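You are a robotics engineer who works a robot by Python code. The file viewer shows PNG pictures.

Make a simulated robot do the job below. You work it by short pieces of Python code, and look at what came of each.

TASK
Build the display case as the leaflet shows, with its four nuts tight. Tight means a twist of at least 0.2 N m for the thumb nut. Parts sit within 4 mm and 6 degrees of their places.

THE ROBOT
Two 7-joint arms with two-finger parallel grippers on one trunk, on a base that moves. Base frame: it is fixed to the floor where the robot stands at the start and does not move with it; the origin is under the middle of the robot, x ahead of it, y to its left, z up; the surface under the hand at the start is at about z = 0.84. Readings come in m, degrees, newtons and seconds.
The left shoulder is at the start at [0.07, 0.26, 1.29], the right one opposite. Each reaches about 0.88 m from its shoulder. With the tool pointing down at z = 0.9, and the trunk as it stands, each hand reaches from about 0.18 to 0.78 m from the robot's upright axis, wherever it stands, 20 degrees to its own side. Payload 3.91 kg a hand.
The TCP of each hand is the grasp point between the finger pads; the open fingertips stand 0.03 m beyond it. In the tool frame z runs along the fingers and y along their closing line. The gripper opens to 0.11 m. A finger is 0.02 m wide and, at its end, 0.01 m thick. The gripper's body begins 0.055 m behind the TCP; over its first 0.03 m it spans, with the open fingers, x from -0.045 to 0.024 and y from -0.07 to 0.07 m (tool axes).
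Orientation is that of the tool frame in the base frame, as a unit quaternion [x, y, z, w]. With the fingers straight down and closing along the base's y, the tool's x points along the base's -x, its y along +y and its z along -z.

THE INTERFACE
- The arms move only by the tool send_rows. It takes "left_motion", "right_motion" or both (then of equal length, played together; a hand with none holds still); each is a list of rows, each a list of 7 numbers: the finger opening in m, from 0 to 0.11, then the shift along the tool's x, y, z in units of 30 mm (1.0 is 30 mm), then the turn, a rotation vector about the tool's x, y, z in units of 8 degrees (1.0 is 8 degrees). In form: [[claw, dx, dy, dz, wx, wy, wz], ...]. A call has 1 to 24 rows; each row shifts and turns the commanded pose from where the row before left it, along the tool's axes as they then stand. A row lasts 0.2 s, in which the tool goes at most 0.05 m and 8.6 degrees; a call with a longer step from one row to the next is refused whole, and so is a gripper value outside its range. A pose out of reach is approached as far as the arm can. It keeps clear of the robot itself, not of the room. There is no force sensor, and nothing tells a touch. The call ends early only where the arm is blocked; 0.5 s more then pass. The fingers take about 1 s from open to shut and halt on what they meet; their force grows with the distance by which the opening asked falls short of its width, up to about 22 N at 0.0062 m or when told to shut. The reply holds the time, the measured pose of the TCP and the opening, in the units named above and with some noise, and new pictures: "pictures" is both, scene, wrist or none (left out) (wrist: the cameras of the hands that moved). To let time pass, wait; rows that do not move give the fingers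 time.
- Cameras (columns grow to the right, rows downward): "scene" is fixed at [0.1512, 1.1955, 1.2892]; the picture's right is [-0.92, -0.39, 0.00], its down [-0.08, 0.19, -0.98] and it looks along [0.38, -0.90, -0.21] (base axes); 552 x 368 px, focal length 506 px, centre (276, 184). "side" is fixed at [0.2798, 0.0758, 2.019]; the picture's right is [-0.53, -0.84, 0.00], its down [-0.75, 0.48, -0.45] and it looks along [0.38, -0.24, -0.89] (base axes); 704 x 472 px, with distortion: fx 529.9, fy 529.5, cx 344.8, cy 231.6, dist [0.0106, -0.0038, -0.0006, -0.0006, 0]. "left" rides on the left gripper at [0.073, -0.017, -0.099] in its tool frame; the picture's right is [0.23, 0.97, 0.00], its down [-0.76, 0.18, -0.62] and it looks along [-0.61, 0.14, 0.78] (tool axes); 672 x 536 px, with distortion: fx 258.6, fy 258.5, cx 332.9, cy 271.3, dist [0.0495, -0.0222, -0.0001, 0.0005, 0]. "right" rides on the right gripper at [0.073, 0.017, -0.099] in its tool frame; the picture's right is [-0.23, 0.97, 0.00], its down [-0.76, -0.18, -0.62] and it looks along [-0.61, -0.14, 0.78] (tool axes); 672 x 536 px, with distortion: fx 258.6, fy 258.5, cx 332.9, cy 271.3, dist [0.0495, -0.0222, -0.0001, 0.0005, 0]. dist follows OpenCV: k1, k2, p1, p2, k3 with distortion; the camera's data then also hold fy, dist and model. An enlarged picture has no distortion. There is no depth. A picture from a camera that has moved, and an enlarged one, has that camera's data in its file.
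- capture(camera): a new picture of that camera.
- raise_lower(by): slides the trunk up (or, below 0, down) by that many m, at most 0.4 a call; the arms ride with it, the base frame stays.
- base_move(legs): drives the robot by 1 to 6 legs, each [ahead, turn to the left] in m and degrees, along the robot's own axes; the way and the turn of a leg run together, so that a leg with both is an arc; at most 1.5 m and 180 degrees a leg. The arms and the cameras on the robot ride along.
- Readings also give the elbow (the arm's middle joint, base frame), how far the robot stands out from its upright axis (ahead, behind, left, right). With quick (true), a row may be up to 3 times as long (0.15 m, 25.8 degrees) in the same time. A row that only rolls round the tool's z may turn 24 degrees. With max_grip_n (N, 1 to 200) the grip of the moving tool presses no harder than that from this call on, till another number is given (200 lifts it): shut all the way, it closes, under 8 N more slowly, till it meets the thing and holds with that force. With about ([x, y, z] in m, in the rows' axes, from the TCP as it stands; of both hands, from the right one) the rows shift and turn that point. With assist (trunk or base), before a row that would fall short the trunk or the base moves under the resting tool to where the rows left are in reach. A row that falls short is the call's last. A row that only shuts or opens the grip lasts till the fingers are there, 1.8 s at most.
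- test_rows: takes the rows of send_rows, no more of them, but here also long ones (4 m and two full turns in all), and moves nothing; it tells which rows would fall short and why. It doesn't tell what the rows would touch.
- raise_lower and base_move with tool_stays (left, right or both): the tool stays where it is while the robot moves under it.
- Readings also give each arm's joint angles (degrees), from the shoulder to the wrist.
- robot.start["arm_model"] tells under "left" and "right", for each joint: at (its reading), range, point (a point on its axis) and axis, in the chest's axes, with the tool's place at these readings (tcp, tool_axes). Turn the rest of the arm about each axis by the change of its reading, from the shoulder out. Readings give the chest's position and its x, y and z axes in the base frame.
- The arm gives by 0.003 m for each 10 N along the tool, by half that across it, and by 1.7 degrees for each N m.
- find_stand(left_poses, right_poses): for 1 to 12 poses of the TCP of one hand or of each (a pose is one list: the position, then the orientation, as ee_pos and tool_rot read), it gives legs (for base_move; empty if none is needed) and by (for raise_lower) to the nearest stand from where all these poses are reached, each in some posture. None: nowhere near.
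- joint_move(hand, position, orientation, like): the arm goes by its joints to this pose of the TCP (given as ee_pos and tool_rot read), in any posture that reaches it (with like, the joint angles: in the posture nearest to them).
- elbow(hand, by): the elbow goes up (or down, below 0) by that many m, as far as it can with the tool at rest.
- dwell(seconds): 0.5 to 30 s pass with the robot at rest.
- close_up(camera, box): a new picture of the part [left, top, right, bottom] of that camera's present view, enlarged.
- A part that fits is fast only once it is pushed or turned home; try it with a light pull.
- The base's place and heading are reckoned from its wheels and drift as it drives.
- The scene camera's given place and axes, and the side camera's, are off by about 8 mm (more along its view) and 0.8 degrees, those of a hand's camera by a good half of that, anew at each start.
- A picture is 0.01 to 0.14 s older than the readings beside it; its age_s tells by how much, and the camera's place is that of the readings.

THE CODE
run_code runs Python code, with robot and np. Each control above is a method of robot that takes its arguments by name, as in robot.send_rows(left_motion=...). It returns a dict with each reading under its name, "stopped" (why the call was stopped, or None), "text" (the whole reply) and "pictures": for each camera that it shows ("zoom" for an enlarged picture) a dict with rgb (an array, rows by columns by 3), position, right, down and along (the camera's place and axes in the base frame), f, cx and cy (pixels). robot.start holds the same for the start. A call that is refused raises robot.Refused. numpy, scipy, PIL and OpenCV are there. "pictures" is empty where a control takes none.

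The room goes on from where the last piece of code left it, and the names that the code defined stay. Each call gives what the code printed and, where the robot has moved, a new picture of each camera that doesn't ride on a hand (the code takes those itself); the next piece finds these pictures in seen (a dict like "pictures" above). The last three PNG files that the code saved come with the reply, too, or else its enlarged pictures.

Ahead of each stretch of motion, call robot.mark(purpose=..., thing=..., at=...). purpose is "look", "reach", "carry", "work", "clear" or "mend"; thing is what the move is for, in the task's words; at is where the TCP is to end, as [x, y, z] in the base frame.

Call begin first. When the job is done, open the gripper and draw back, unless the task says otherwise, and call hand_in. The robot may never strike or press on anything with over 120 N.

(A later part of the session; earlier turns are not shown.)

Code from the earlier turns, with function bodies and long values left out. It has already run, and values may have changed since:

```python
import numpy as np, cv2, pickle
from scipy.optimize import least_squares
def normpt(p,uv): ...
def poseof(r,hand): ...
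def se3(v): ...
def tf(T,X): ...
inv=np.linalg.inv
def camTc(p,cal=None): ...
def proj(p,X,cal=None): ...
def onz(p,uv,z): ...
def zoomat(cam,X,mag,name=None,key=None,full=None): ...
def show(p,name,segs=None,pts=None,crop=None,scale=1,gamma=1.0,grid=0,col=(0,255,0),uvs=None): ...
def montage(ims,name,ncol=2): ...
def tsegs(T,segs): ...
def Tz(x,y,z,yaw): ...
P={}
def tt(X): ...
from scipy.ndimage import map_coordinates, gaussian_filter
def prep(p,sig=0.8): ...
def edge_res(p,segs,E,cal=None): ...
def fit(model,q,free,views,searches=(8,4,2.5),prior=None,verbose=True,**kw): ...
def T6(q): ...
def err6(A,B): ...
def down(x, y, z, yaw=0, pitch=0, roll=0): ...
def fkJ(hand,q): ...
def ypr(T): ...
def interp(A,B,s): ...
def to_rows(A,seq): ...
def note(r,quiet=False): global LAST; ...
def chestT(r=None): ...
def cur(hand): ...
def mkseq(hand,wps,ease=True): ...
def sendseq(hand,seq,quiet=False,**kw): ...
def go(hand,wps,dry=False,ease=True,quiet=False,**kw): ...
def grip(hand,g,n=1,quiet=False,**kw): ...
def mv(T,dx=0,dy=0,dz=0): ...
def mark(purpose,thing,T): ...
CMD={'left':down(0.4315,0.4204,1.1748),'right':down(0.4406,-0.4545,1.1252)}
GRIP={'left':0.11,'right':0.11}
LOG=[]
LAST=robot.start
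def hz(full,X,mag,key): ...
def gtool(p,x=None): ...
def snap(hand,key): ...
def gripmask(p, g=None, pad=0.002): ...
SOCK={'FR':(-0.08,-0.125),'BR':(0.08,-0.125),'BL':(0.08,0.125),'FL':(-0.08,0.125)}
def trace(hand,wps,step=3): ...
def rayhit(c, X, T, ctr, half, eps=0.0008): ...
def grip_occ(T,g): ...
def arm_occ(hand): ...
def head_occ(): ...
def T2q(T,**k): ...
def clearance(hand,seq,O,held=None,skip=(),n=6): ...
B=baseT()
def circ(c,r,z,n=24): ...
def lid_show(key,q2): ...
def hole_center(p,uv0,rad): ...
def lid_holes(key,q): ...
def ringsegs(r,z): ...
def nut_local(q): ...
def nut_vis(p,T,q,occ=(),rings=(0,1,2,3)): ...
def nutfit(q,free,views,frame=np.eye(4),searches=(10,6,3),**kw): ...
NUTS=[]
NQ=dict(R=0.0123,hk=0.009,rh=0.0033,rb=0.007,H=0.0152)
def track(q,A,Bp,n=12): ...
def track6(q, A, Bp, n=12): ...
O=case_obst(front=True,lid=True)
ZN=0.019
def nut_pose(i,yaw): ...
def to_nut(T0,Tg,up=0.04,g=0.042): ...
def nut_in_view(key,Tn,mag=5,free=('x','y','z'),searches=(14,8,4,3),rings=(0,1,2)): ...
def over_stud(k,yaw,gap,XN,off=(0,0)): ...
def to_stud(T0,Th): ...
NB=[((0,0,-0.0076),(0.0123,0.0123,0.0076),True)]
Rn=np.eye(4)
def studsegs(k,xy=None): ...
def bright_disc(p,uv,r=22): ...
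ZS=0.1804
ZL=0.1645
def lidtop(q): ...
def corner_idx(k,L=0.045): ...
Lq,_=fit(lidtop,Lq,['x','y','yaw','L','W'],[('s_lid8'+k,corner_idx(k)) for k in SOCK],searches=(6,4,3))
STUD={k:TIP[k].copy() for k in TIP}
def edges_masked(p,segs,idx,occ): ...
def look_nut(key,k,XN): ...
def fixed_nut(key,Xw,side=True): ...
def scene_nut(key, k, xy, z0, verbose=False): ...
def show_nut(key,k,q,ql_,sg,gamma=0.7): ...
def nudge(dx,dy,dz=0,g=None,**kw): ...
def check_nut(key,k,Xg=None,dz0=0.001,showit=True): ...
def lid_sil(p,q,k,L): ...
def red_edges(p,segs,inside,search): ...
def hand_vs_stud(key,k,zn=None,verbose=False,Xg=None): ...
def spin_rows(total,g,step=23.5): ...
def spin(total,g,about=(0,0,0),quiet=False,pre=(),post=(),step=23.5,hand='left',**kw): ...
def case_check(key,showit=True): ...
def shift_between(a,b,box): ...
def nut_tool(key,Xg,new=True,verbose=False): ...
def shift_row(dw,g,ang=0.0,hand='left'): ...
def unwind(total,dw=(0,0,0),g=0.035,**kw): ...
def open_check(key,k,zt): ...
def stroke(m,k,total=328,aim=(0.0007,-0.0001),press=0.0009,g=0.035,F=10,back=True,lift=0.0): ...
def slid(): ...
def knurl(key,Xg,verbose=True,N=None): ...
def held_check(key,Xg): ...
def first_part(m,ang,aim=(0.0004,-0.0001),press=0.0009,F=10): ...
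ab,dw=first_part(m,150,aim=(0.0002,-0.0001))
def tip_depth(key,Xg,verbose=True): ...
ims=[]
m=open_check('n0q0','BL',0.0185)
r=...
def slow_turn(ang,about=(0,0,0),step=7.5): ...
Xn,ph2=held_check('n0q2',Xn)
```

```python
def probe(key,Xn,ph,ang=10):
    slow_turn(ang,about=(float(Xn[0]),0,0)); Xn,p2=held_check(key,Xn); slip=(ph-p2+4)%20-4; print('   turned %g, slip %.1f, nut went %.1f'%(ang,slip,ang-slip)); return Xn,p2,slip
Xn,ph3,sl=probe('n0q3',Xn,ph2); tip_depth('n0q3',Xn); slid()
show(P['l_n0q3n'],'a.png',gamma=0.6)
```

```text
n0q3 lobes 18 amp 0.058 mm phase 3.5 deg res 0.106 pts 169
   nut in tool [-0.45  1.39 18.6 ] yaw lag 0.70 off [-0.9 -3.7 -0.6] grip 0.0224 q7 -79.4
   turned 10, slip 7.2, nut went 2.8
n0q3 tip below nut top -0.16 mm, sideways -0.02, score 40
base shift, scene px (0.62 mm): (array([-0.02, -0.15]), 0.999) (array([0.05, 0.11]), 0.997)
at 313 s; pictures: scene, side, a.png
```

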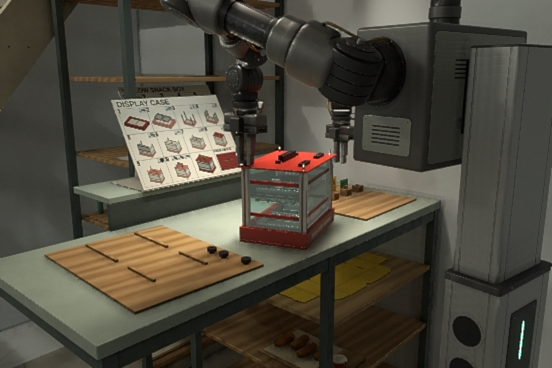

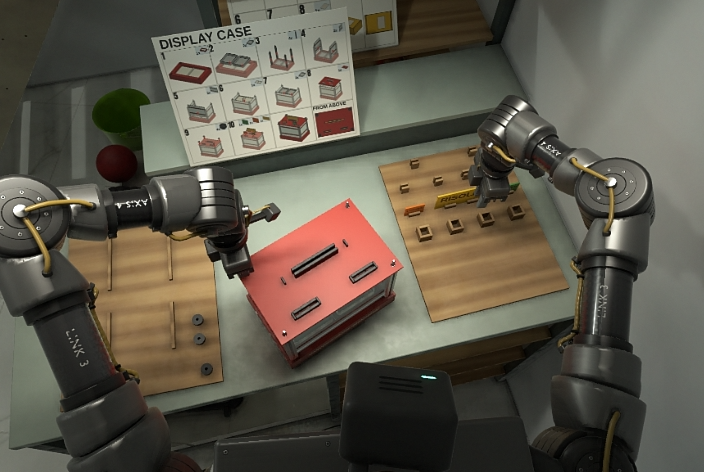

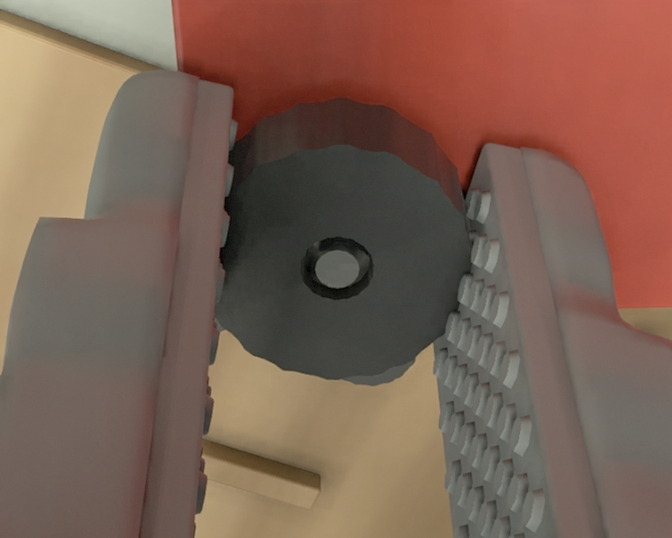

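```python
def knurl2(key,c,verbose=True):
    p=P['l_'+key]; Tt=gtool(p); kk='l_'+key+('n' if 'l_'+key+'n' in P else 'z'); pz=P[kk]; occ=grip_occ(Tt,p['grip'])
    q=nutfit(T2q(Tz(*tf(Tt,c),0),**NQ),['x','y'],[(kk,occ,(2,))],searches=(8,5,3),verbose=False)
    c=tf(inv(Tt),T6(q)[:3,3]); im=prep(pz,0.8); cam=tf(inv(Tt),camTc(pz)[:3,3]); cw=camTc(pz)[:3,3]
    rs=np.arange(0.0115,0.01305,0.00002); D=[]
    for a in np.radians(np.arange(0,360,1.0)):
        u=np.array([np.cos(a),np.sin(a),0]); fac=(cam-c)[:2]@u[:2]/np.linalg.norm((cam-c)[:2])
        for grp,z in ([(0,NQ['hk']),(1,0)] if fac>0.3 else [(2,0)] if fac<0 else []):
            X=tf(Tt,c+[0,0,z]+rs[:,None]*u)
            if any(rayhit(cw,X[[0,-1]],T2,np.array(c2),np.array(h2)-0.0008).any() for T2,c2,h2 in occ): continue
            uv=proj(pz,X); prof=np.array([map_coordinates(im[ch],[uv[:,1],uv[:,0]],order=1) for ch in range(3)])
            g=np.linalg.norm(prof[:,10:]-prof[:,:-10],axis=0); k=np.argmax(g)
            if g[k]<3 or k<2 or k>len(g)-3: continue
            w=np.maximum(g-0.6*g[k],0)*(np.abs(np.arange(len(g))-k)<14); D.append((a,rs[5:-5]@w/w.sum(),min(g[k],20)/20,grp))
    A,Rr,Wt,Gp=np.array(D).T; M=np.c_[np.cos(18*A),np.sin(18*A)]
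    for gp in range(3): s_=(Gp==gp)*1.0; M=np.c_[M,s_,s_*np.cos(A),s_*np.sin(A)]
    w=Wt.copy()
    for it in range(4):
        s=np.linalg.lstsq(M*w[:,None],Rr*w,rcond=None)[0]; r=Rr-M@s; w=Wt/np.sqrt(1+(r/6e-5)**2)
    ph=np.degrees(np.arctan2(s[1],s[0]))/18%20
    if verbose: print(key,'nut in tool',(c*1e3).round(2),'amp %.3f phase %.1f res %.3f pts %d'%(np.hypot(s[0],s[1])*1e3,ph,np.median(np.abs(r))*1e3,len(A)))
    return c,ph
for key,X_ in(('n0m3',(-1,1.1,18.4)),('n0p1',(-2.6,0.1,18.4)),('n0p2',(-1.9,0.1,18.4)),('n0p3',(.6,0.1,18.4)),('n0q0',(-2.1,2.4,18.5)),('n0q1',(-.5,0,18.6)),('n0q2',(-.5,0,18.6)),('n0q3',(-.5,0,18.6))): Xn,ph3=knurl2(key,np.array(X_)*1e-3)
def held_check(key,Xg):
    p=snap('left','l_'+key); hz(p,tf(gtool(p),Xg),6,'l_'+key+'n')
    Tt=gtool(p); q=nutfit(T2q(Tz(*tf(Tt,Xg),0),**NQ),['x','y'],[('l_'+key+'n',grip_occ(Tt,p['grip']),(0,2))],searches=(20,12,6,3),verbose=False,prior={'x':0.0005,'y':0.0005})
    Xn,ph=knurl2(key,tf(inv(Tt),T6(q)[:3,3])); e=err6(poseof(LAST,'left'),CMD['left'])
    print('   yaw lag %.2f'%np.degrees(e[5]),'off',(e[:3]*1e3).round(1),'grip',LAST['left_grip_width'],'q7',LAST['left_joint angles'][6]); return Xn,ph
# wrist lag of each logged step, from the joints
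for l in LOG[-16:]:
    Tj=chestT(l)@fkJ('left',l['left_joint angles'])[0]; e=err6(Tj,l['cmd']['left']); e2=err6(poseof(l,'left'),l['cmd']['left']); print(l['time'],'lag by joints %.2f by pose %.2f'%(np.degrees(e[5]),np.degrees(e2[5])),l['left_grip_width'],l['left_joint angles'][6])
```

```text
n0m3 nut in tool [-1.02  1.11 18.4 ] amp 0.135 phase 17.4 res 0.058 pts 461
n0p1 nut in tool [-2.68  0.1  18.4 ] amp 0.131 phase 17.3 res 0.066 pts 312
n0p2 nut in tool [-1.88  0.12 18.4 ] amp 0.153 phase 16.9 res 0.040 pts 329
n0p3 nut in tool [ 0.59  0.08 18.4 ] amp 0.125 phase 13.7 res 0.047 pts 326
n0q0 nut in tool [-2.08  2.44 18.5 ] amp 0.141 phase 11.9 res 0.062 pts 458
n0q1 nut in tool [-0.51  0.05 18.6 ] amp 0.146 phase 11.1 res 0.049 pts 332
n0q2 nut in tool [-0.44  0.01 18.6 ] amp 0.147 phase 10.8 res 0.051 pts 308
n0q3 nut in tool [-0.59  0.06 18.6 ] amp 0.155 phase 9.2 res 0.035 pts 303
268.9 lag by joints 0.09 by pose 0.12 0.0239 0.4
271.2 lag by joints 0.26 by pose 0.28 0.0351 -160.1
275.1 lag by joints 0.23 by pose 0.26 0.0351 162.8
280.2 lag by joints 0.21 by pose 0.33 0.0352 -163.1
283.9 lag by joints 0.23 by pose 0.37 0.0352 163.1
289.1 lag by joints 0.03 by pose -0.02 0.0346 -162.9
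292.9 lag by joints 0.21 by pose 0.26 0.0346 162.8
297.4 lag by joints -0.09 by pose -0.13 0.0349 -163.8
301.1 lag by joints 0.41 by pose 0.37 0.0349 163.1
304.3 lag by joints 0.38 by pose 0.26 0.0229 13.3
306.0 lag by joints 0.46 by pose 0.37 0.0241 -75.4
307.7 lag by joints 0.36 by pose 0.21 0.0235 -162.9
310.0 lag by joints 0.65 by pose 0.46 0.0347 -44.7
311.1 lag by joints -0.03 by pose -0.21 0.0238 -44.6
312.3 lag by joints 0.52 by pose 0.38 0.0224 -69.8
313.1 lag by joints 0.74 by pose 0.70 0.0224 -79.4
at 313 s; pictures: none, as the robot has not moved
```

```python
Xn,ph4,sl=probe('n0q4',Xn,ph3,12); tip_depth('n0q4',Xn); slid()
show(P['l_n0q4n'],'a.png',gamma=0.6)
```

```text
n0q4 nut in tool [-0.55  1.39 18.6 ] amp 0.092 phase 16.1 res 0.105 pts 201
   yaw lag 0.87 off [-0.7 -3.8 -0.6] grip 0.0226 q7 -91.1
   turned 12, slip 13.1, nut went -1.1
n0q4 tip below nut top -0.13 mm, sideways 0.03, score 51
base shift, scene px (0.62 mm): (array([-0.12, -0.06]), 0.998) (array([0.07, 0.29]), 0.994)
at 314 s; pictures: scene, side, a.png
```

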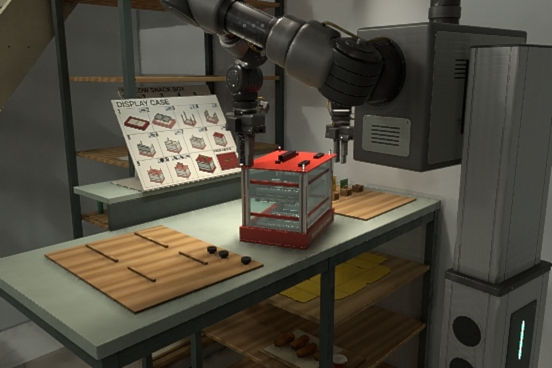

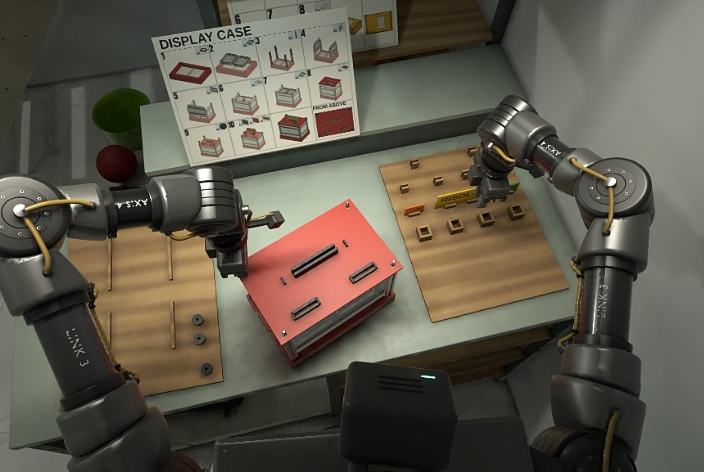

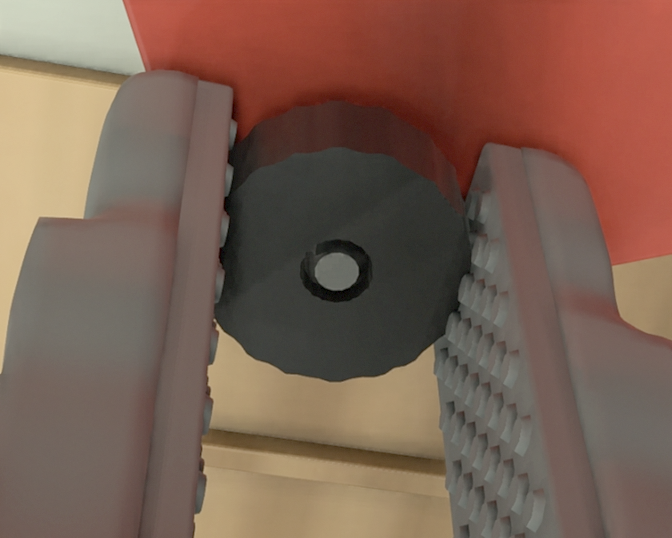

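```python
Xn,ph4=knurl2('n0q4',np.array([-0.0006,0.0,0.0186])); print('slip',(ph3-ph4+4)%20-4)
def held_check(key,Xg,held=True):
    p=snap('left','l_'+key); hz(p,tf(gtool(p),Xg),6,'l_'+key+'n'); Tt=gtool(p); pz=P['l_'+key+'n']
    # coarse centre from the dark bore against the top face
    im=gaussian_filter(np.asarray(pz['rgb']).astype(float).mean(2),1.0); a=np.linspace(0,2*np.pi,36,endpoint=False); u=np.c_[np.cos(a),np.sin(a),0*a]; best=(-1e9,None)
    for dx in np.arange(-0.003,0.0031,0.0002):
        for dy in (np.arange(-0.0004,0.00041,0.0002) if held else np.arange(-0.003,0.0031,0.0002)):
            c=np.array([Xg[0]+dx,dy if held else Xg[1]+dy,Xg[2]]); s=0
            for r0,r1,wt in((0.0029,0.0037,1),):
                ui=proj(pz,tf(Tt,c+u*r0)); uo=proj(pz,tf(Tt,c+u*r1)); s+=wt*np.mean(np.log(map_coordinates(im,[uo[:,1],uo[:,0]],order=1)+5)-np.log(map_coordinates(im,[ui[:,1],ui[:,0]],order=1)+5))
            if s>best[0]: best=(s,c)
    Xn,ph=knurl2(key,best[1]); e=err6(poseof(LAST,'left'),CMD['left'])
    print('   yaw lag %.2f'%np.degrees(e[5]),'off',(e[:3]*1e3).round(1),'grip',LAST['left_grip_width'],'q7',LAST['left_joint angles'][6]); return Xn,ph
Xn,ph4=held_check('n0q5',Xn)
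ims=[show(P['l_n0q%dn'%i],None,gamma=0.5,crop=(190,80,490,400),scale=1.15) for i in(1,2,3,4)]; montage(ims,'a.png',ncol=4)
```

```text
n0q4 nut in tool [-0.87  0.06 18.6 ] amp 0.158 phase 7.7 res 0.034 pts 310
slip 1.544582523534105
n0q5 nut in tool [-0.9   0.08 18.6 ] amp 0.160 phase 7.6 res 0.033 pts 314
   yaw lag 0.87 off [-0.7 -3.8 -0.6] grip 0.0226 q7 -91.1
at 314 s; pictures: a.png
```

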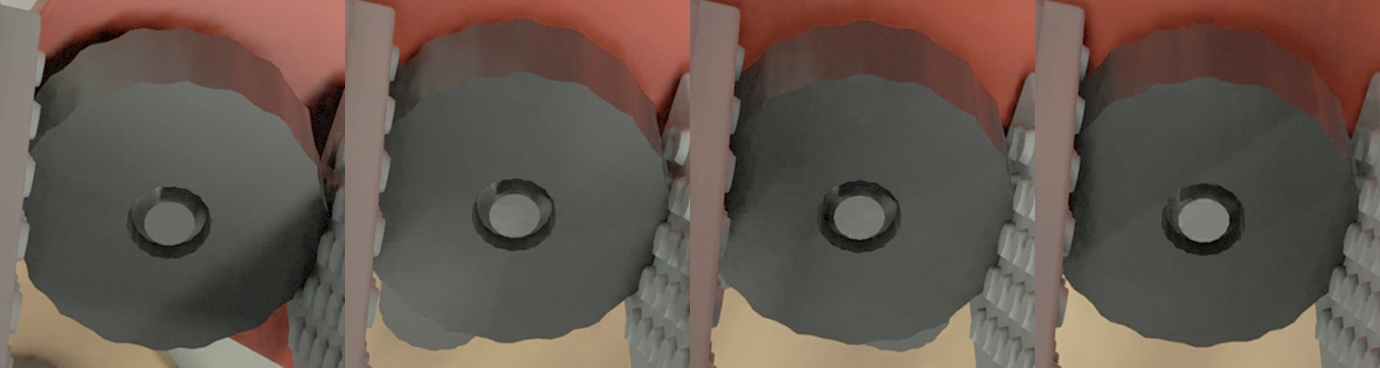

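```python
def cam_turn(pa,pb,k):
    # turn of the hand about its axis between two hand pictures, from the lid's edges
    out=[]
    for p in(pa,pb):
        ql_=dict(Lq); ins=tf(B,[SOCK[k][0]*0.8,SOCK[k][1]*0.85,ZL]); Tt=gtool(p); out.append(None)
    ga,gb=[cv2.cvtColor(np.asarray(p['rgb']).astype(np.uint8),cv2.COLOR_RGB2GRAY) for p in(pa,pb)]
    mk=np.zeros_like(ga); ma,mb=gripmask(pa,pad=0.004),gripmask(pb,pad=0.004)
    for v in range(4,330,4):
        for u in range(4,668,4):
            if ma((u,v)) and mb((u,v)) and np.hypot(u-335,v-245)>60: mk[v-2:v+2,u-2:u+2]=255
    pts=cv2.goodFeaturesToTrack(cv2.GaussianBlur(ga,(0,0),0.8),150,0.02,8,mask=mk)
    nx,st,er=cv2.calcOpticalFlowPyrLK(ga,gb,pts,None,winSize=(15,15),maxLevel=2); ok=st.ravel()==1
    a=normpt(pa,pts[ok,0]); b=normpt(pb,nx[ok,0]); Ta=camTc(pa); Tt=gtool(pa); Ct=inv(Tt)@Ta
    d=np.c_[a,np.ones(len(a))]@Ta[:3,:3].T; c=Ta[:3,3]; X=[]
    for di in d:
        x=c+di*((B[2,3]+ZL-c[2])/di[2]); xl=tf(inv(B),x)
        if not(abs(xl[0])<0.097 and abs(xl[1])<0.142):
            x=c+di*((0.845-c[2])/di[2])
            if not(0.49<tt(x)[0]<1.1): x=c+di*((0-c[2])/di[2]) if di[2]<-0.1 else c+di*2
        X.append(x)
    X=np.array(X)
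    def res(v):
        q=tf(inv(Tt@se3(np.r_[v])@Ct),X); return np.r_[((q[:,:2]/q[:,2:]-b)*258).ravel(),v[:3]/0.002,v[3:5]/0.003]
    s=least_squares(res,np.zeros(6),loss='cauchy',f_scale=0.3,x_scale=1e-3); print('hand moved mm',(s.x[:3]*1e3).round(2),'deg',np.degrees(s.x[3:]).round(2),'pts',len(a),'res %.2f'%np.median(np.abs(s.fun))); return np.degrees(s.x[5])
pa=snap('left','l_n0r0'); l0=LAST
mark('clear','thumb nut',mv(cur('left'),dz=0.04))
grip('left',0.036)
pb=snap('left','l_n0r1'); sb=cam_turn(pa,pb,'BL'); print('spring-back %.2f deg -> at least %.2f N m'%(sb,sb/1.7))
Xn,ph5=held_check('n0r1',Xn,held=False); slid()
montage([show(pa,None),show(pb,None)],'a.png')
```

```text
t=314.7 left at [0.7324 0.0187 1.0823] ypr [64.36  0.19  0.12] | off cmd mm [-1.2 -1.9 -1. ] deg [ 0.12 -0.19  0.36] grip 0.0366
   q [118.8, 25.7, -122.8, 115.2, -61.9, 15.3, -91.6] elbow(t) [0.628 0.461 1.448] chest z 1.2906
hand moved mm [-0.93  0.7  -0.32] deg [ 0.   -0.07  0.87] pts 27 res 0.54
spring-back 0.87 deg -> at least 0.51 N m
n0r1 nut in tool [-0.21 -0.56 18.6 ] amp 0.139 phase 7.8 res 0.055 pts 462
   yaw lag 0.36 off [-1.2 -1.9 -1. ] grip 0.0366 q7 -91.6
base shift, scene px (0.62 mm): (array([-0.13, -0.03]), 0.998) (array([0.03, 0.07]), 1.0)
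at 315 s; pictures: scene, side, a.png
```

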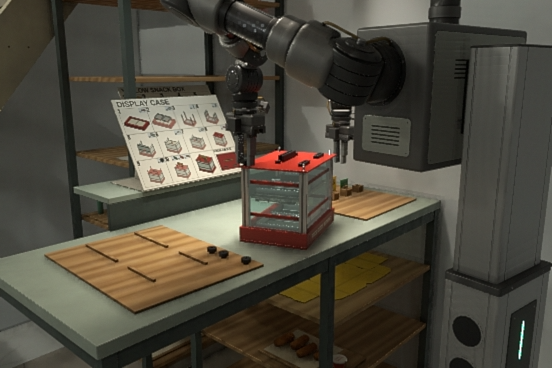

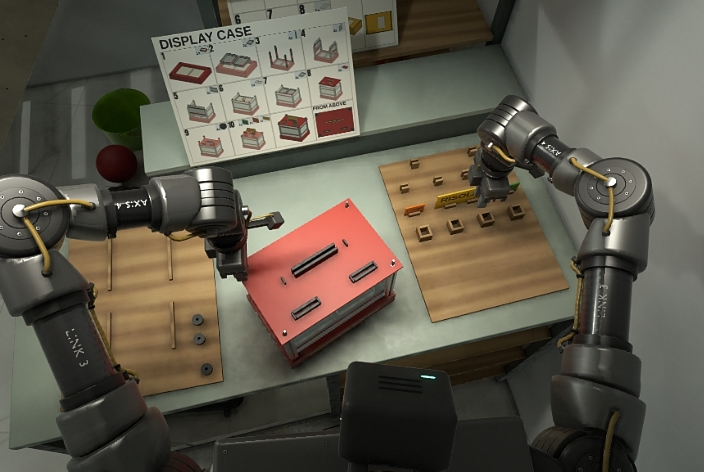

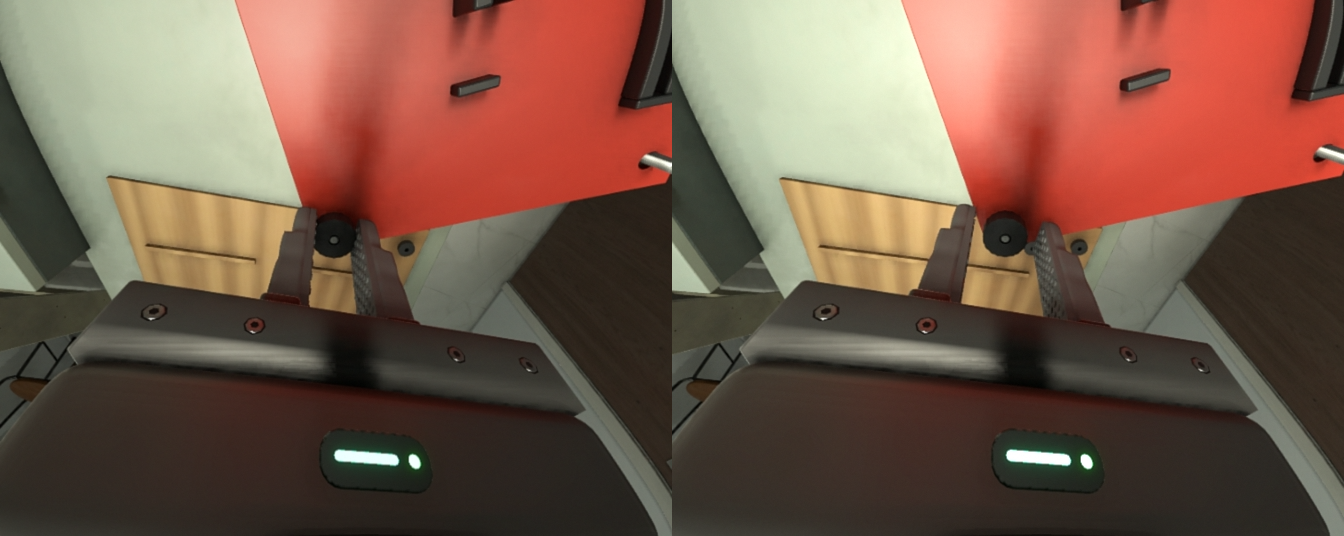

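```python
BIAS=np.array([0.003,0.0022,0])
def biased(T): return mv(T,*BIAS)
def yawed(T,yaw): N=down(0,0,0,yaw); N[:3,3]=T[:3,3]; return N
def to_nut2(y0,i,y1,g=0.040):
    T0=cur('left'); Tg=biased(nut_pose(i,y1)); top=T0[2,3]+0.032; Tv=Tg.copy(); Tv[2,3]=top
    L1=np.linalg.norm(Tv[:2,3]-T0[:2,3]); L2=top-Tg[2,3]-0.045; f=L1/(L1+L2)
    return [dict(T=mv(T0,dz=0.032),v=0.02,b=0.012),dict(T=yawed(Tv,y0+(y1-y0)*f),v=0.04,b=0.05,g=g),dict(T=mv(Tg,dz=0.045),v=0.04,b=0.01),dict(T=mv(Tg,dz=0.022),v=0.014)],Tg
O['nutBL']=(B,(0.08,0.125,0.172),(0.0125,0.0125,0.008))
wps,Tg=to_nut2(64,1,150); seq=go('left',wps,dry=True); clearance('left',mkseq('left',wps+[dict(T=Tg)]),O,n=10,skip=[(a,b) for a in('tip1','tip-1') for b in('table','lid')]); trace('left',wps,step=2)
```

```text
sim: rows 18 worst 0.0 end q [  98.   44. -131.  112.  -54.   -7.  -28.] min elbow ty 0.465
closest: [('tip1', 'nutBL', 0, 0), ('tip-1', 'nutBL', 2, 0), ('tip1', 'studBL', 14, 0), ('tip1', 'postBL', 15, 0), ('tip-1', 'postBL', 15, 0), ('tip-1', 'studBL', 15, 0), ('tip1', 'pane1', 16, 0), ('fin1', 'nutBL', 20, 0), ('fin-1', 'nutBL', 20, 0), ('fin1', 'studBL', 24, 0)]
0 [0.689 0.252 1.095] [64. -0.  0.] [ 120.   26. -122.  115.  -62.   17.  -92.] [0.625 0.465 1.453] 0.0
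2 [0.688 0.261 1.115] [67. -0.  0.] [ 123.   28. -122.  116.  -64.   19.  -91.] [0.616 0.475 1.465] 0.0
4 [0.685 0.3   1.115] [77. -0.  0.] [ 124.   33. -123.  119.  -65.   18.  -84.] [0.604 0.512 1.462] 0.0
6 [0.68  0.355 1.114] [92. -0. -0.] [ 126.   41. -126.  121.  -68.   17.  -75.] [0.582 0.561 1.453] 0.0
8 [0.677 0.385 1.088] [107.  -0.  -0.] [ 124.   46. -128.  122.  -68.   13.  -64.] [0.576 0.586 1.432] 0.0
10 [0.677 0.389 1.035] [122.  -0.  -0.] [ 117.   46. -129.  121.  -64.    6.  -50.] [0.591 0.585 1.399] 0.0
12 [0.677 0.389 0.98 ] [136.  -0.  -0.] [ 109.   46. -130.  118.  -60.   -1.  -38.] [0.606 0.58  1.362] 0.0
14 [0.677 0.389 0.94 ] [147.  -0.  -0.] [ 103.   45. -131.  115.  -57.   -5.  -29.] [0.614 0.574 1.334] 0.0
16 [0.677 0.389 0.912] [150.  -0.  -0.] [  99.   44. -131.  113.  -55.   -7.  -28.] [0.619 0.57  1.314] 0.0
17 [0.677 0.389 0.905] [150.  -0.  -0.] [  98.   44. -131.  112.  -54.   -7.  -28.] [0.62  0.568 1.31 ] 0.0
at 315 s; pictures: none, as the robot has not moved
```

```python
mark('reach','thumb nut',Tg); go('left',wps)
n=NUTS[1]; p,z,q,X=nut_in_view('l_n1a',Tz(n['x'],n['y'],n['z'],0),free=('x','y'))
def survey(key,free_studs):
    global Lq
    for k,(x,y) in SOCK.items(): zoomat('side',tf(B,[x,y,0.17]),12,key='s_'+key+k)
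    occ=arm_occ('left')+head_occ()+[(B,(SOCK[k][0],SOCK[k][1],0.175),(0.014,0.014,0.0075)) for k in SOCK if k not in free_studs]
    l,_=fit(lidtop,Lq,['x','y','yaw'],[('s_'+key+k,edges_masked(P['s_'+key+k],lidtop(Lq),corner_idx(k),occ)) for k in SOCK],searches=(8,4,3)); Lq=l
    for k in free_studs:
        pz=P['s_'+key+k]; uv=proj(pz,tf(B,[*STUD[k],ZS]))[0]; c=bright_disc(pz,uv); STUD[k]=tf(inv(B),onz(pz,c,B[2,3]+ZS)[0])[:2]; print(k,STUD[k])
    return [show(P['s_'+key+k],None,crop=(180,60,524,412),segs=lidtop(Lq)+(studsegs(k)[:24] if k in free_studs else [])) for k in SOCK]
ims=survey('sv1',('FR','BR','FL'))
montage([show(z,None,segs=tsegs(T6(q),nut_local(q)),gamma=0.7),np.hstack(ims[:2]),show(zoomat('scene',tf(B,[0,0.05,0.15]),5),None,scale=1.2),np.hstack(ims[2:])],'a.png')
```

```text
t=318.7 left at [0.7634 0.1512 0.9033] ypr [149.98   0.08  -0.14] | off cmd mm [-2.1 -2.5 -1.4] deg [-0.08  0.14 -0.02] grip 0.0397
   q [93.3, 45.8, -123.4, 111.6, -59.9, -8.7, -29.0] elbow(t) [0.614 0.577 1.29 ] chest z 1.2906
{'x': 0.7644, 'y': 0.151}
   [('l_n1az', 185, 0.49)]
nut top in tool mm [ 0.8  -0.88 39.6 ]
{'x': -0.0006, 'y': 0.0006, 'yaw': -0.2736}
   [('s_sv1FR', 98, 0.06), ('s_sv1BR', 94, 0.3), ('s_sv1BL', 64, 2.55), ('s_sv1FL', 101, 0.35)]
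FR [-0.0803 -0.125 ]
BR [ 0.0797 -0.1251]
FL [-0.0804  0.1248]
at 319 s; pictures: scene, side, a.png
```

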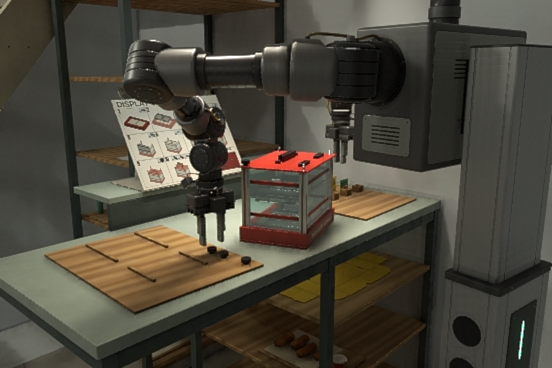

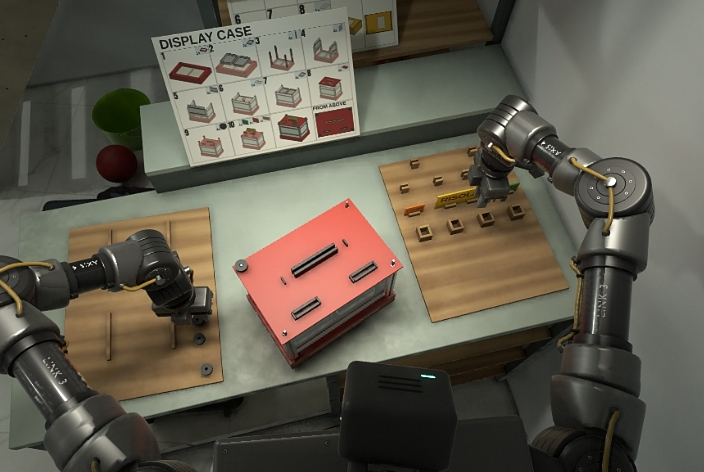

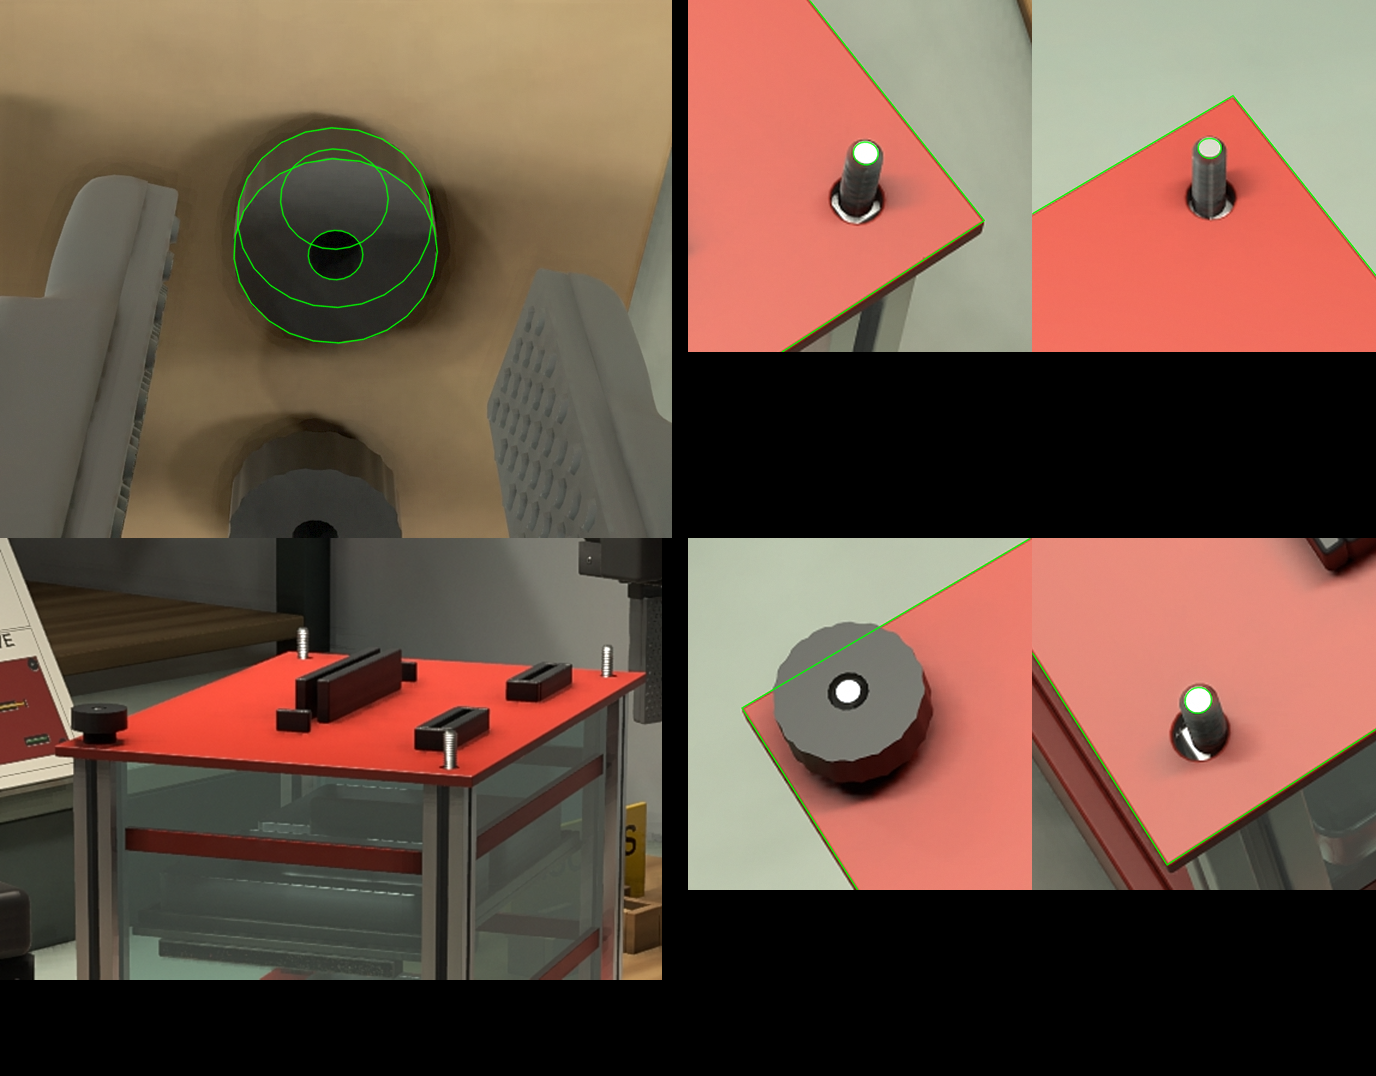

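```python
def nut_by_cmd(key,i,q):
    # the nut's place in the tool frame, with its height taken from the commanded pose
    p=P[key]; Tt=gtool(p); X=tf(inv(Tt),T6(q)[:3,3]); cam=tf(inv(Tt),camTc(p)[:3,3]); zt=0.65*(cur('left')[2,3]-NUTS[i]['z'])+0.35*X[2]
    X=cam+(X-cam)*(zt-cam[2])/(X[2]-cam[2]); print('nut top in tool (height by command)',(X*1e3).round(2)); return X
X=nut_by_cmd('l_n1a',1,q)
Tg=cur('left')@Tz(X[0],X[1],X[2]-ZN,0)
go('left',[dict(T=Tg@Tz(0,0,-0.012,0),v=0.009,b=0.004),dict(T=Tg,v=0.008)])
p,z,q,X=nut_in_view('l_n1b',T6(q),free=('x','y')); X=nut_by_cmd('l_n1b',1,q)
show(z,'a.png',segs=tsegs(T6(q),nut_local(q)),gamma=0.7)
```

```text
nut top in tool (height by command) [ 0.34 -0.77 40.51]
t=319.6 left at [0.764  0.1505 0.8824] ypr [149.98   0.08  -0.14] | off cmd mm [-2.2 -3.7 -0.8] deg [-0.08  0.14 -0.02] grip 0.0397
   q [90.5, 45.3, -123.6, 109.1, -58.0, -9.9, -30.9] elbow(t) [0.617 0.577 1.275] chest z 1.2906
{'x': 0.7644, 'y': 0.1504}
   [('l_n1bz', 196, 0.49)]
nut top in tool mm [-0.26  0.45 19.14]
nut top in tool (height by command) [-0.4   0.48 19.37]
at 320 s; pictures: scene, side, a.png
```

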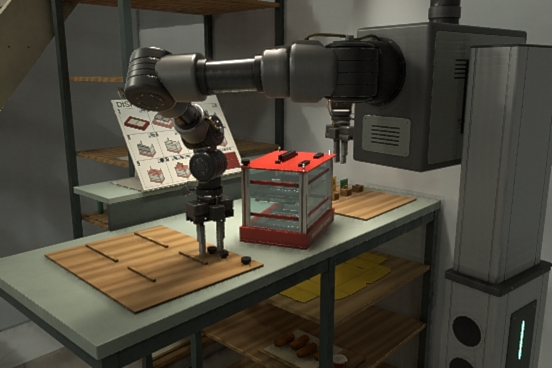

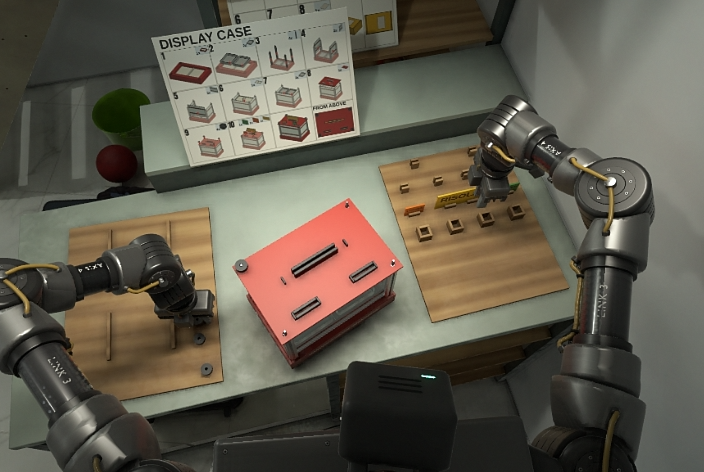

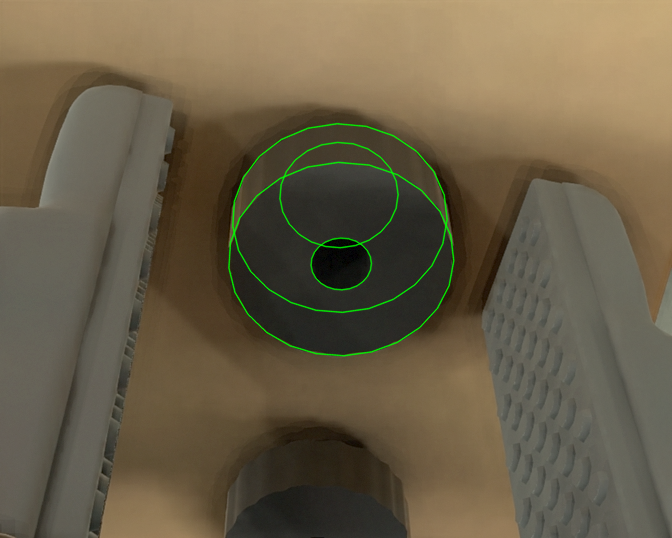

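```python
grip('left',0.0,max_grip_n=12)
p,z,q,X=nut_in_view('l_n1c',T6(q),free=('x','y'),searches=(8,4,3)); XN=nut_by_cmd('l_n1c',1,q)
def to_stud2(y0,k,y1,XN,gap=0.004):
    T0=cur('left'); Th=biased(over_stud(k,y1,gap,XN)); top=Th[2,3]+0.024; Tv=T0.copy(); Tv[2,3]=top
    L1=top-T0[2,3]-0.02; L2=np.linalg.norm(Th[:2,3]-T0[:2,3]); f=L1/(L1+L2)
    return [dict(T=mv(T0,dz=0.02),v=0.014),dict(T=yawed(Tv,y0+(y1-y0)*f),v=0.04,b=0.04),dict(T=mv(Th,dz=0.024),v=0.035,b=0.01),dict(T=Th,v=0.007)],Th
wps,Th=to_stud2(150,'FR',301,XN); Rn[:3,3]=XN
go('left',wps,dry='test'); clearance('left',mkseq('left',wps),O,held=(Rn,NB,0.024),n=12,skip=[(a,'table') for a in('tip1','tip-1','held0')]); trace('left',wps)
```

```text
t=321.3 left at [0.7641 0.1503 0.8819] ypr [149.98   0.19  -0.17] | off cmd mm [-2.1 -3.9 -1.3] deg [-0.05  0.25 -0.02] grip 0.0236
   q [90.4, 45.2, -123.5, 109.0, -58.0, -9.9, -31.0] elbow(t) [0.617 0.576 1.275] chest z 1.2906
{'x': 0.7646, 'y': 0.1509}
   [('l_n1cz', 132, 0.42)]
nut top in tool mm [-0.59 -0.18 18.66]
nut top in tool (height by command) [-0.91 -0.1  19.2 ]
sim: rows 29 worst 0.0 end q [ 109.  -14. -101.   80.  -78.   20.  154.] min elbow ty 0.201
every row is in reach
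closest: [('held0', 'studFR', 4, 28), ('tip-1', 'studFR', 10, 28), ('tip1', 'studFR', 15, 28), ('held0', 'hold-1', 15, 28), ('tip1', 'hold-1', 16, 28), ('held0', 'lid', 20, 28), ('held0', 'postFR', 24, 28), ('held0', 'rail', 24, 17), ('tip1', 'lid', 24, 28), ('tip-1', 'lid', 24, 28), ('held0', 'paneF', 26, 28), ('held0', 'pane-1', 26, 28)]
0 [0.678 0.389 0.895] [150.  -0.  -0.] [  92.   46. -123.  110.  -59.   -9.  -30.] [0.615 0.578 1.283] 0.0
3 [0.678 0.389 0.957] [163.  -0.  -0.] [ 100.   48. -121.  116.  -66.   -4.  -14.] [0.606 0.59  1.321] 0.0
6 [0.678 0.389 1.055] [-175.   -0.   -0.] [ 112.   50. -116.  121.  -75.    7.   12.] [0.587 0.6   1.377] 0.0
9 [0.676 0.374 1.122] [-156.   -0.   -0.] [ 119.   48. -112.  122.  -80.   17.   34.] [0.58  0.591 1.416] 0.0
12 [0.667 0.299 1.128] [-137.   -0.   -0.] [ 117.   37. -108.  122.  -78.   18.   65.] [0.612 0.529 1.429] 0.0
15 [0.657 0.214 1.128] [-117.   -0.   -0.] [ 115.   25. -104.  118.  -76.   18.   94.] [0.637 0.449 1.435] 0.0
18 [0.647 0.129 1.128] [-97.  -0.  -0.] [ 113.   12. -101.  110.  -76.   19.  119.] [0.645 0.366 1.433] 0.0
21 [0.637 0.044 1.128] [-77.  -0.  -0.] [ 112.   -1. -100.   97.  -78.   20.  139.] [0.636 0.282 1.427] 0.0
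24 [ 0.628 -0.025  1.128] [-62.  -0.  -0.] [111. -11. -99.  83. -79.  22. 151.] [0.613 0.214 1.418] 0.0
27 [ 0.627 -0.037  1.11 ] [-59.  -0.  -0.] [ 109.  -13. -100.   80.  -78.   21.  154.] [0.611 0.201 1.405] 0.0
28 [ 0.627 -0.037  1.104] [-59.  -0.  -0.] [ 109.  -14. -101.   80.  -78.   20.  154.] [0.612 0.201 1.401] 0.0
at 321 s; pictures: scene, side, 923_zoom.png
```

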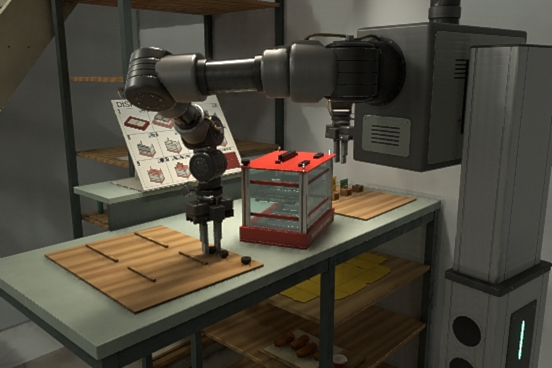

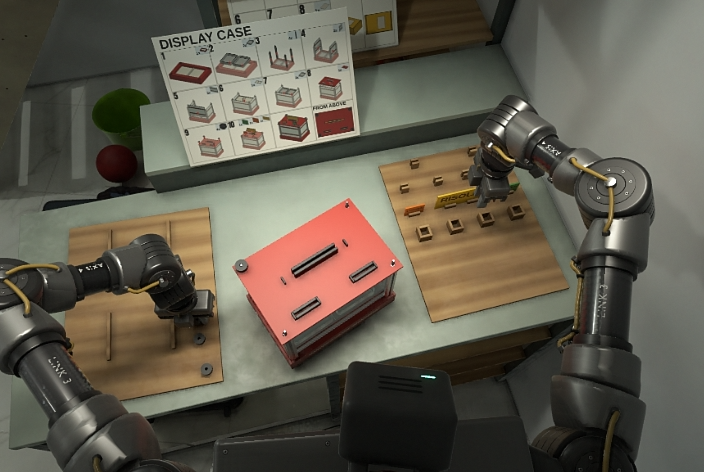

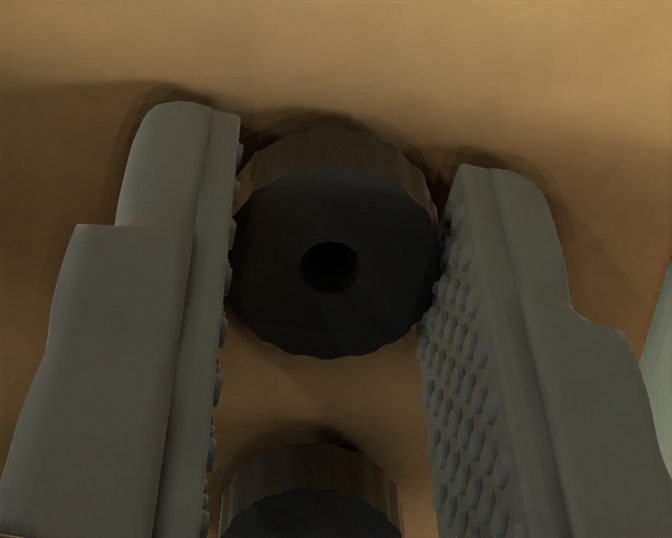

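```python
def fit24(hand,seq):
    if len(seq)<=24: return seq
    full=[(CMD[hand],GRIP[hand])]+seq; out=[]
    for x in np.arange(1,25)/24*len(seq):
        k=min(int(x),len(seq)-1); s=x-k; out.append((interp(full[k][0],full[k+1][0],s),full[k][1]+(full[k+1][1]-full[k][1])*s))
    out[-1]=seq[-1]; R=np.array(to_rows(CMD[hand],out)); d=np.linalg.norm(R[:,1:4],axis=1).max()*0.03; a=np.linalg.norm(R[:,4:],axis=1).max()*8
    print('rows',len(seq),'-> 24, max step %.3f m %.1f deg'%(d,a)); return out if d<0.0495 and a<8.55 else seq
def go24(hand,wps,**kw): return sendseq(hand,fit24(hand,mkseq(hand,wps)),**kw)
def to_stud2(y0,k,y1,XN,gap=0.012):
    T0=cur('left'); Th=biased(over_stud(k,y1,gap,XN)); top=Th[2,3]+0.028-gap; Tv=T0.copy(); Tv[2,3]=top
    L1=top-T0[2,3]-0.02; L2=np.linalg.norm(Th[:2,3]-T0[:2,3]); f=L1/(L1+L2)
    return [dict(T=mv(T0,dz=0.02),v=0.016),dict(T=yawed(Tv,y0+(y1-y0)*f),v=0.04,b=0.04),dict(T=mv(Th,dz=0.028-gap),v=0.04,b=0.012),dict(T=Th,v=0.009)],Th
wps,Th=to_stud2(150,'FR',303,XN); seq=fit24('left',mkseq('left',wps)); print(len(seq))
assert len(seq)<=24
mark('carry','thumb nut',over_stud('FR',303,-0.011,XN)); sendseq('left',seq)
print(LAST["left joints allow a turn about the tool's z of"])
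m=check_nut('n1d','FR')
```

```text
rows 27 -> 24, max step 0.035 m 8.2 deg
24
t=326.6 left at [ 0.5814 -0.2377  1.1107] ypr [-56.94   0.1   -0.05] | off cmd mm [-1.4 -3.7 -1. ] deg [-0.05 -0.1   0.06] grip 0.0236
   q [113.7, -14.6, -107.0, 81.8, -70.2, 25.8, 158.7] elbow(t) [0.599 0.197 1.426] chest z 1.2917
[130.0, -10.0]
scene: nut-stud along [-0.97 -0.26] -0.61 mm (given -1.27); top z 0.2074, gap to lid 27.7 mm
hand: nut in tool [-0.9  -0.09 19.2 ] nut-stud [ 0.87 -0.35] axis-stud [0.48 0.47] pose corr [-0.77  0.85] edges [[17, 1], [8, 0]] res 0.98
   hand along scene right -0.75; nut top by hand 0.2062
at 327 s; pictures: scene, side, a.png
```

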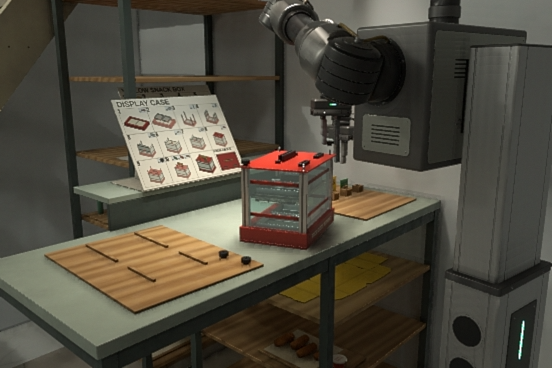

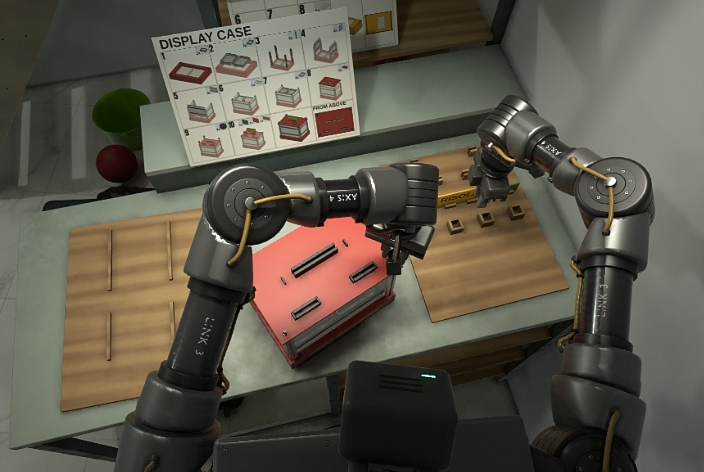

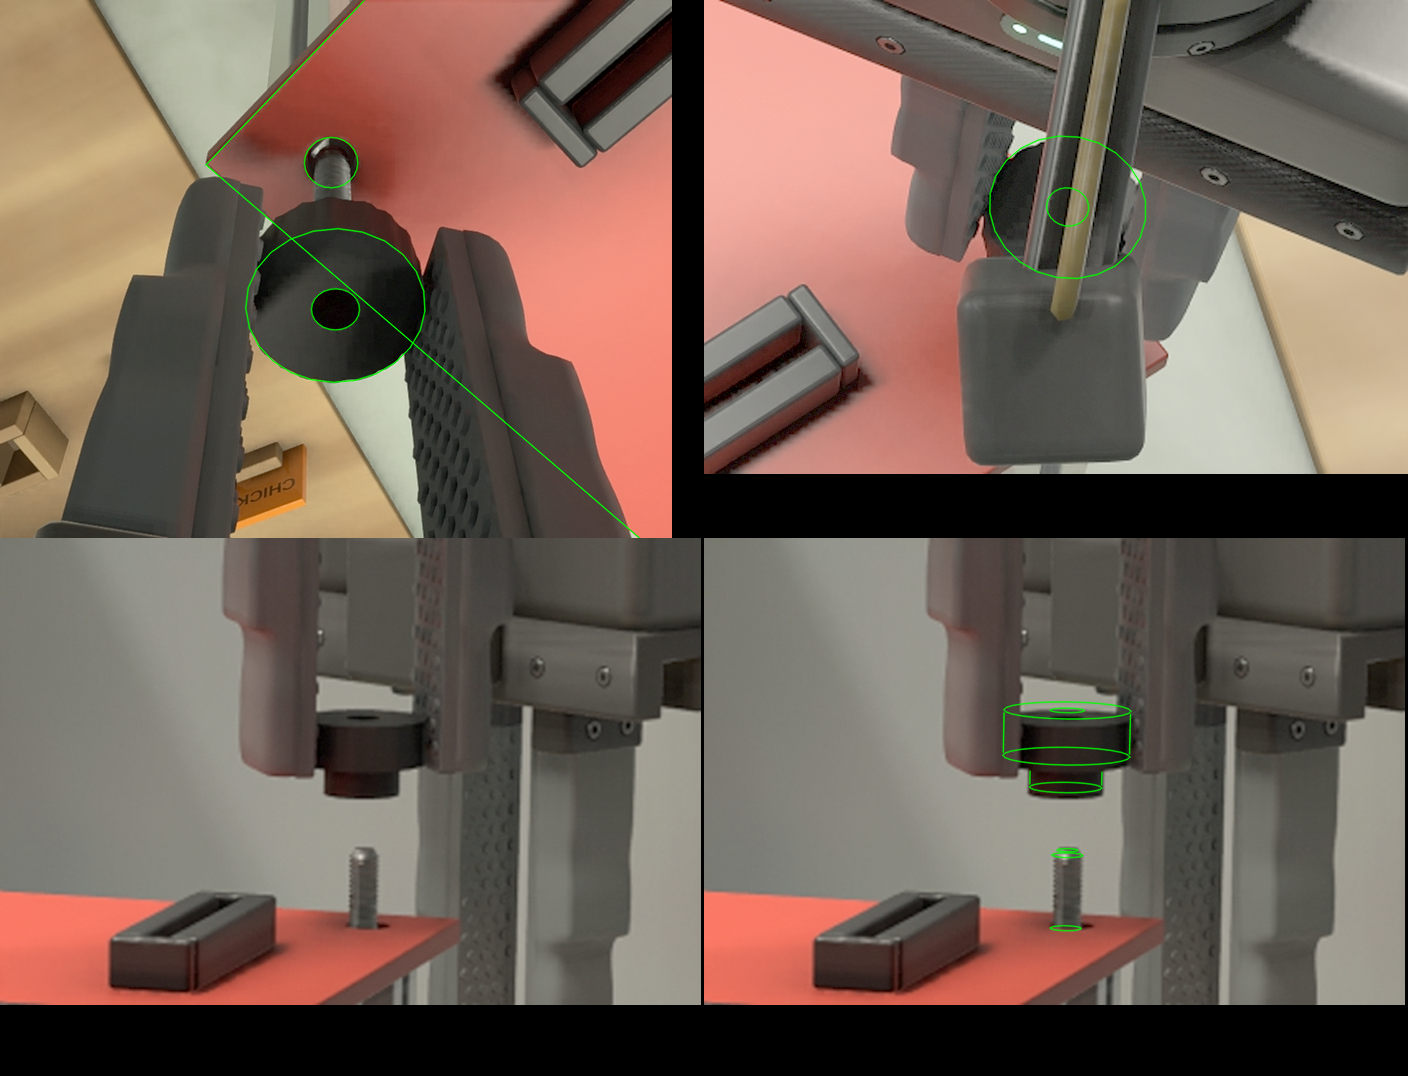

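```python
print(robot.test_rows(left_motion=spin_rows(326,0.0))['text'])
Xn,off,tcp,q,ql_=hand_vs_stud('n1d','FR',0.2063)
pz=P['l_n1dz']; Tt=gtool(P['l_n1d'])
def hole_stud_fit(key,k,zn,Xn):
    p=P['l_'+key]; pz=P['l_'+key+'z']; Tt=gtool(p); Xc=tf(inv(B),tf(Tt,Xn)); dz=Xc[2]-zn
    occ=grip_occ(Tt,p['grip'])+[(Tz(*tf(Tt,Xn),ypr(Tt)[0]+a),(0,0,-0.0045),(0.0125,0.0055,0.005)) for a in(0,45,90,135)]
    cl=tf(inv(B),camTc(pz)[:3,3]); dv=cl[:2]-STUD[k]; dv/=np.linalg.norm(dv); rt=np.array([-dv[1],dv[0]]); hc=tf(T6(Lq),[*SOCK[k],0])[:2]
    def model(q):
        d=np.array([q['x'],q['y']]); S=circ(hc+d,0.0046,ZL+dz)
        S+=[(np.r_[STUD[k]+d+s*0.0029*rt,ZL+dz+0.004],np.r_[STUD[k]+d+s*0.0029*rt,0.178+dz]) for s in(1,-1)]
        return tsegs(B,S)
    q=dict(x=0,y=0); S=model(q)
    idx=[(j,0.1,0.9) for j in range(24) if (tf(inv(B),(S[j][0]+S[j][1])/2)[:2]-hc)@dv>-0.001]+[(24,0,1),(25,0,1)]
    q,E=fit(model,q,['x','y'],[('l_'+key+'z',edges_masked(pz,S,idx,occ))],searches=(9,5,3),verbose=False,prior={'x':0.003,'y':0.003})
    off=Xc[:2]-STUD[k]-[q['x'],q['y']]; print('by hole and stud: nut-stud',(off*1e3).round(2),'points',len(E[0]),'res %.2f'%np.median(np.abs(edge_res(pz,model(q),E[0])))); return off,model(q)
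off2,sg=hole_stud_fit('n1d','FR',0.2063,Xn)
show(pz,'a.png',segs=sg,crop=(180,80,480,320),scale=4,gamma=0.8)
```

```text
every row is in reach
hand: nut in tool [-0.9  -0.09 19.2 ] nut-stud [ 1.18 -1.19] axis-stud [ 0.79 -0.37] pose corr [-0.46  0.01] edges [[18, 0], [9, 0]] res 0.93
by hole and stud: nut-stud [ 0.89 -0.5 ] points 45 res 0.45
at 327 s; pictures: scene, side, a.png
```

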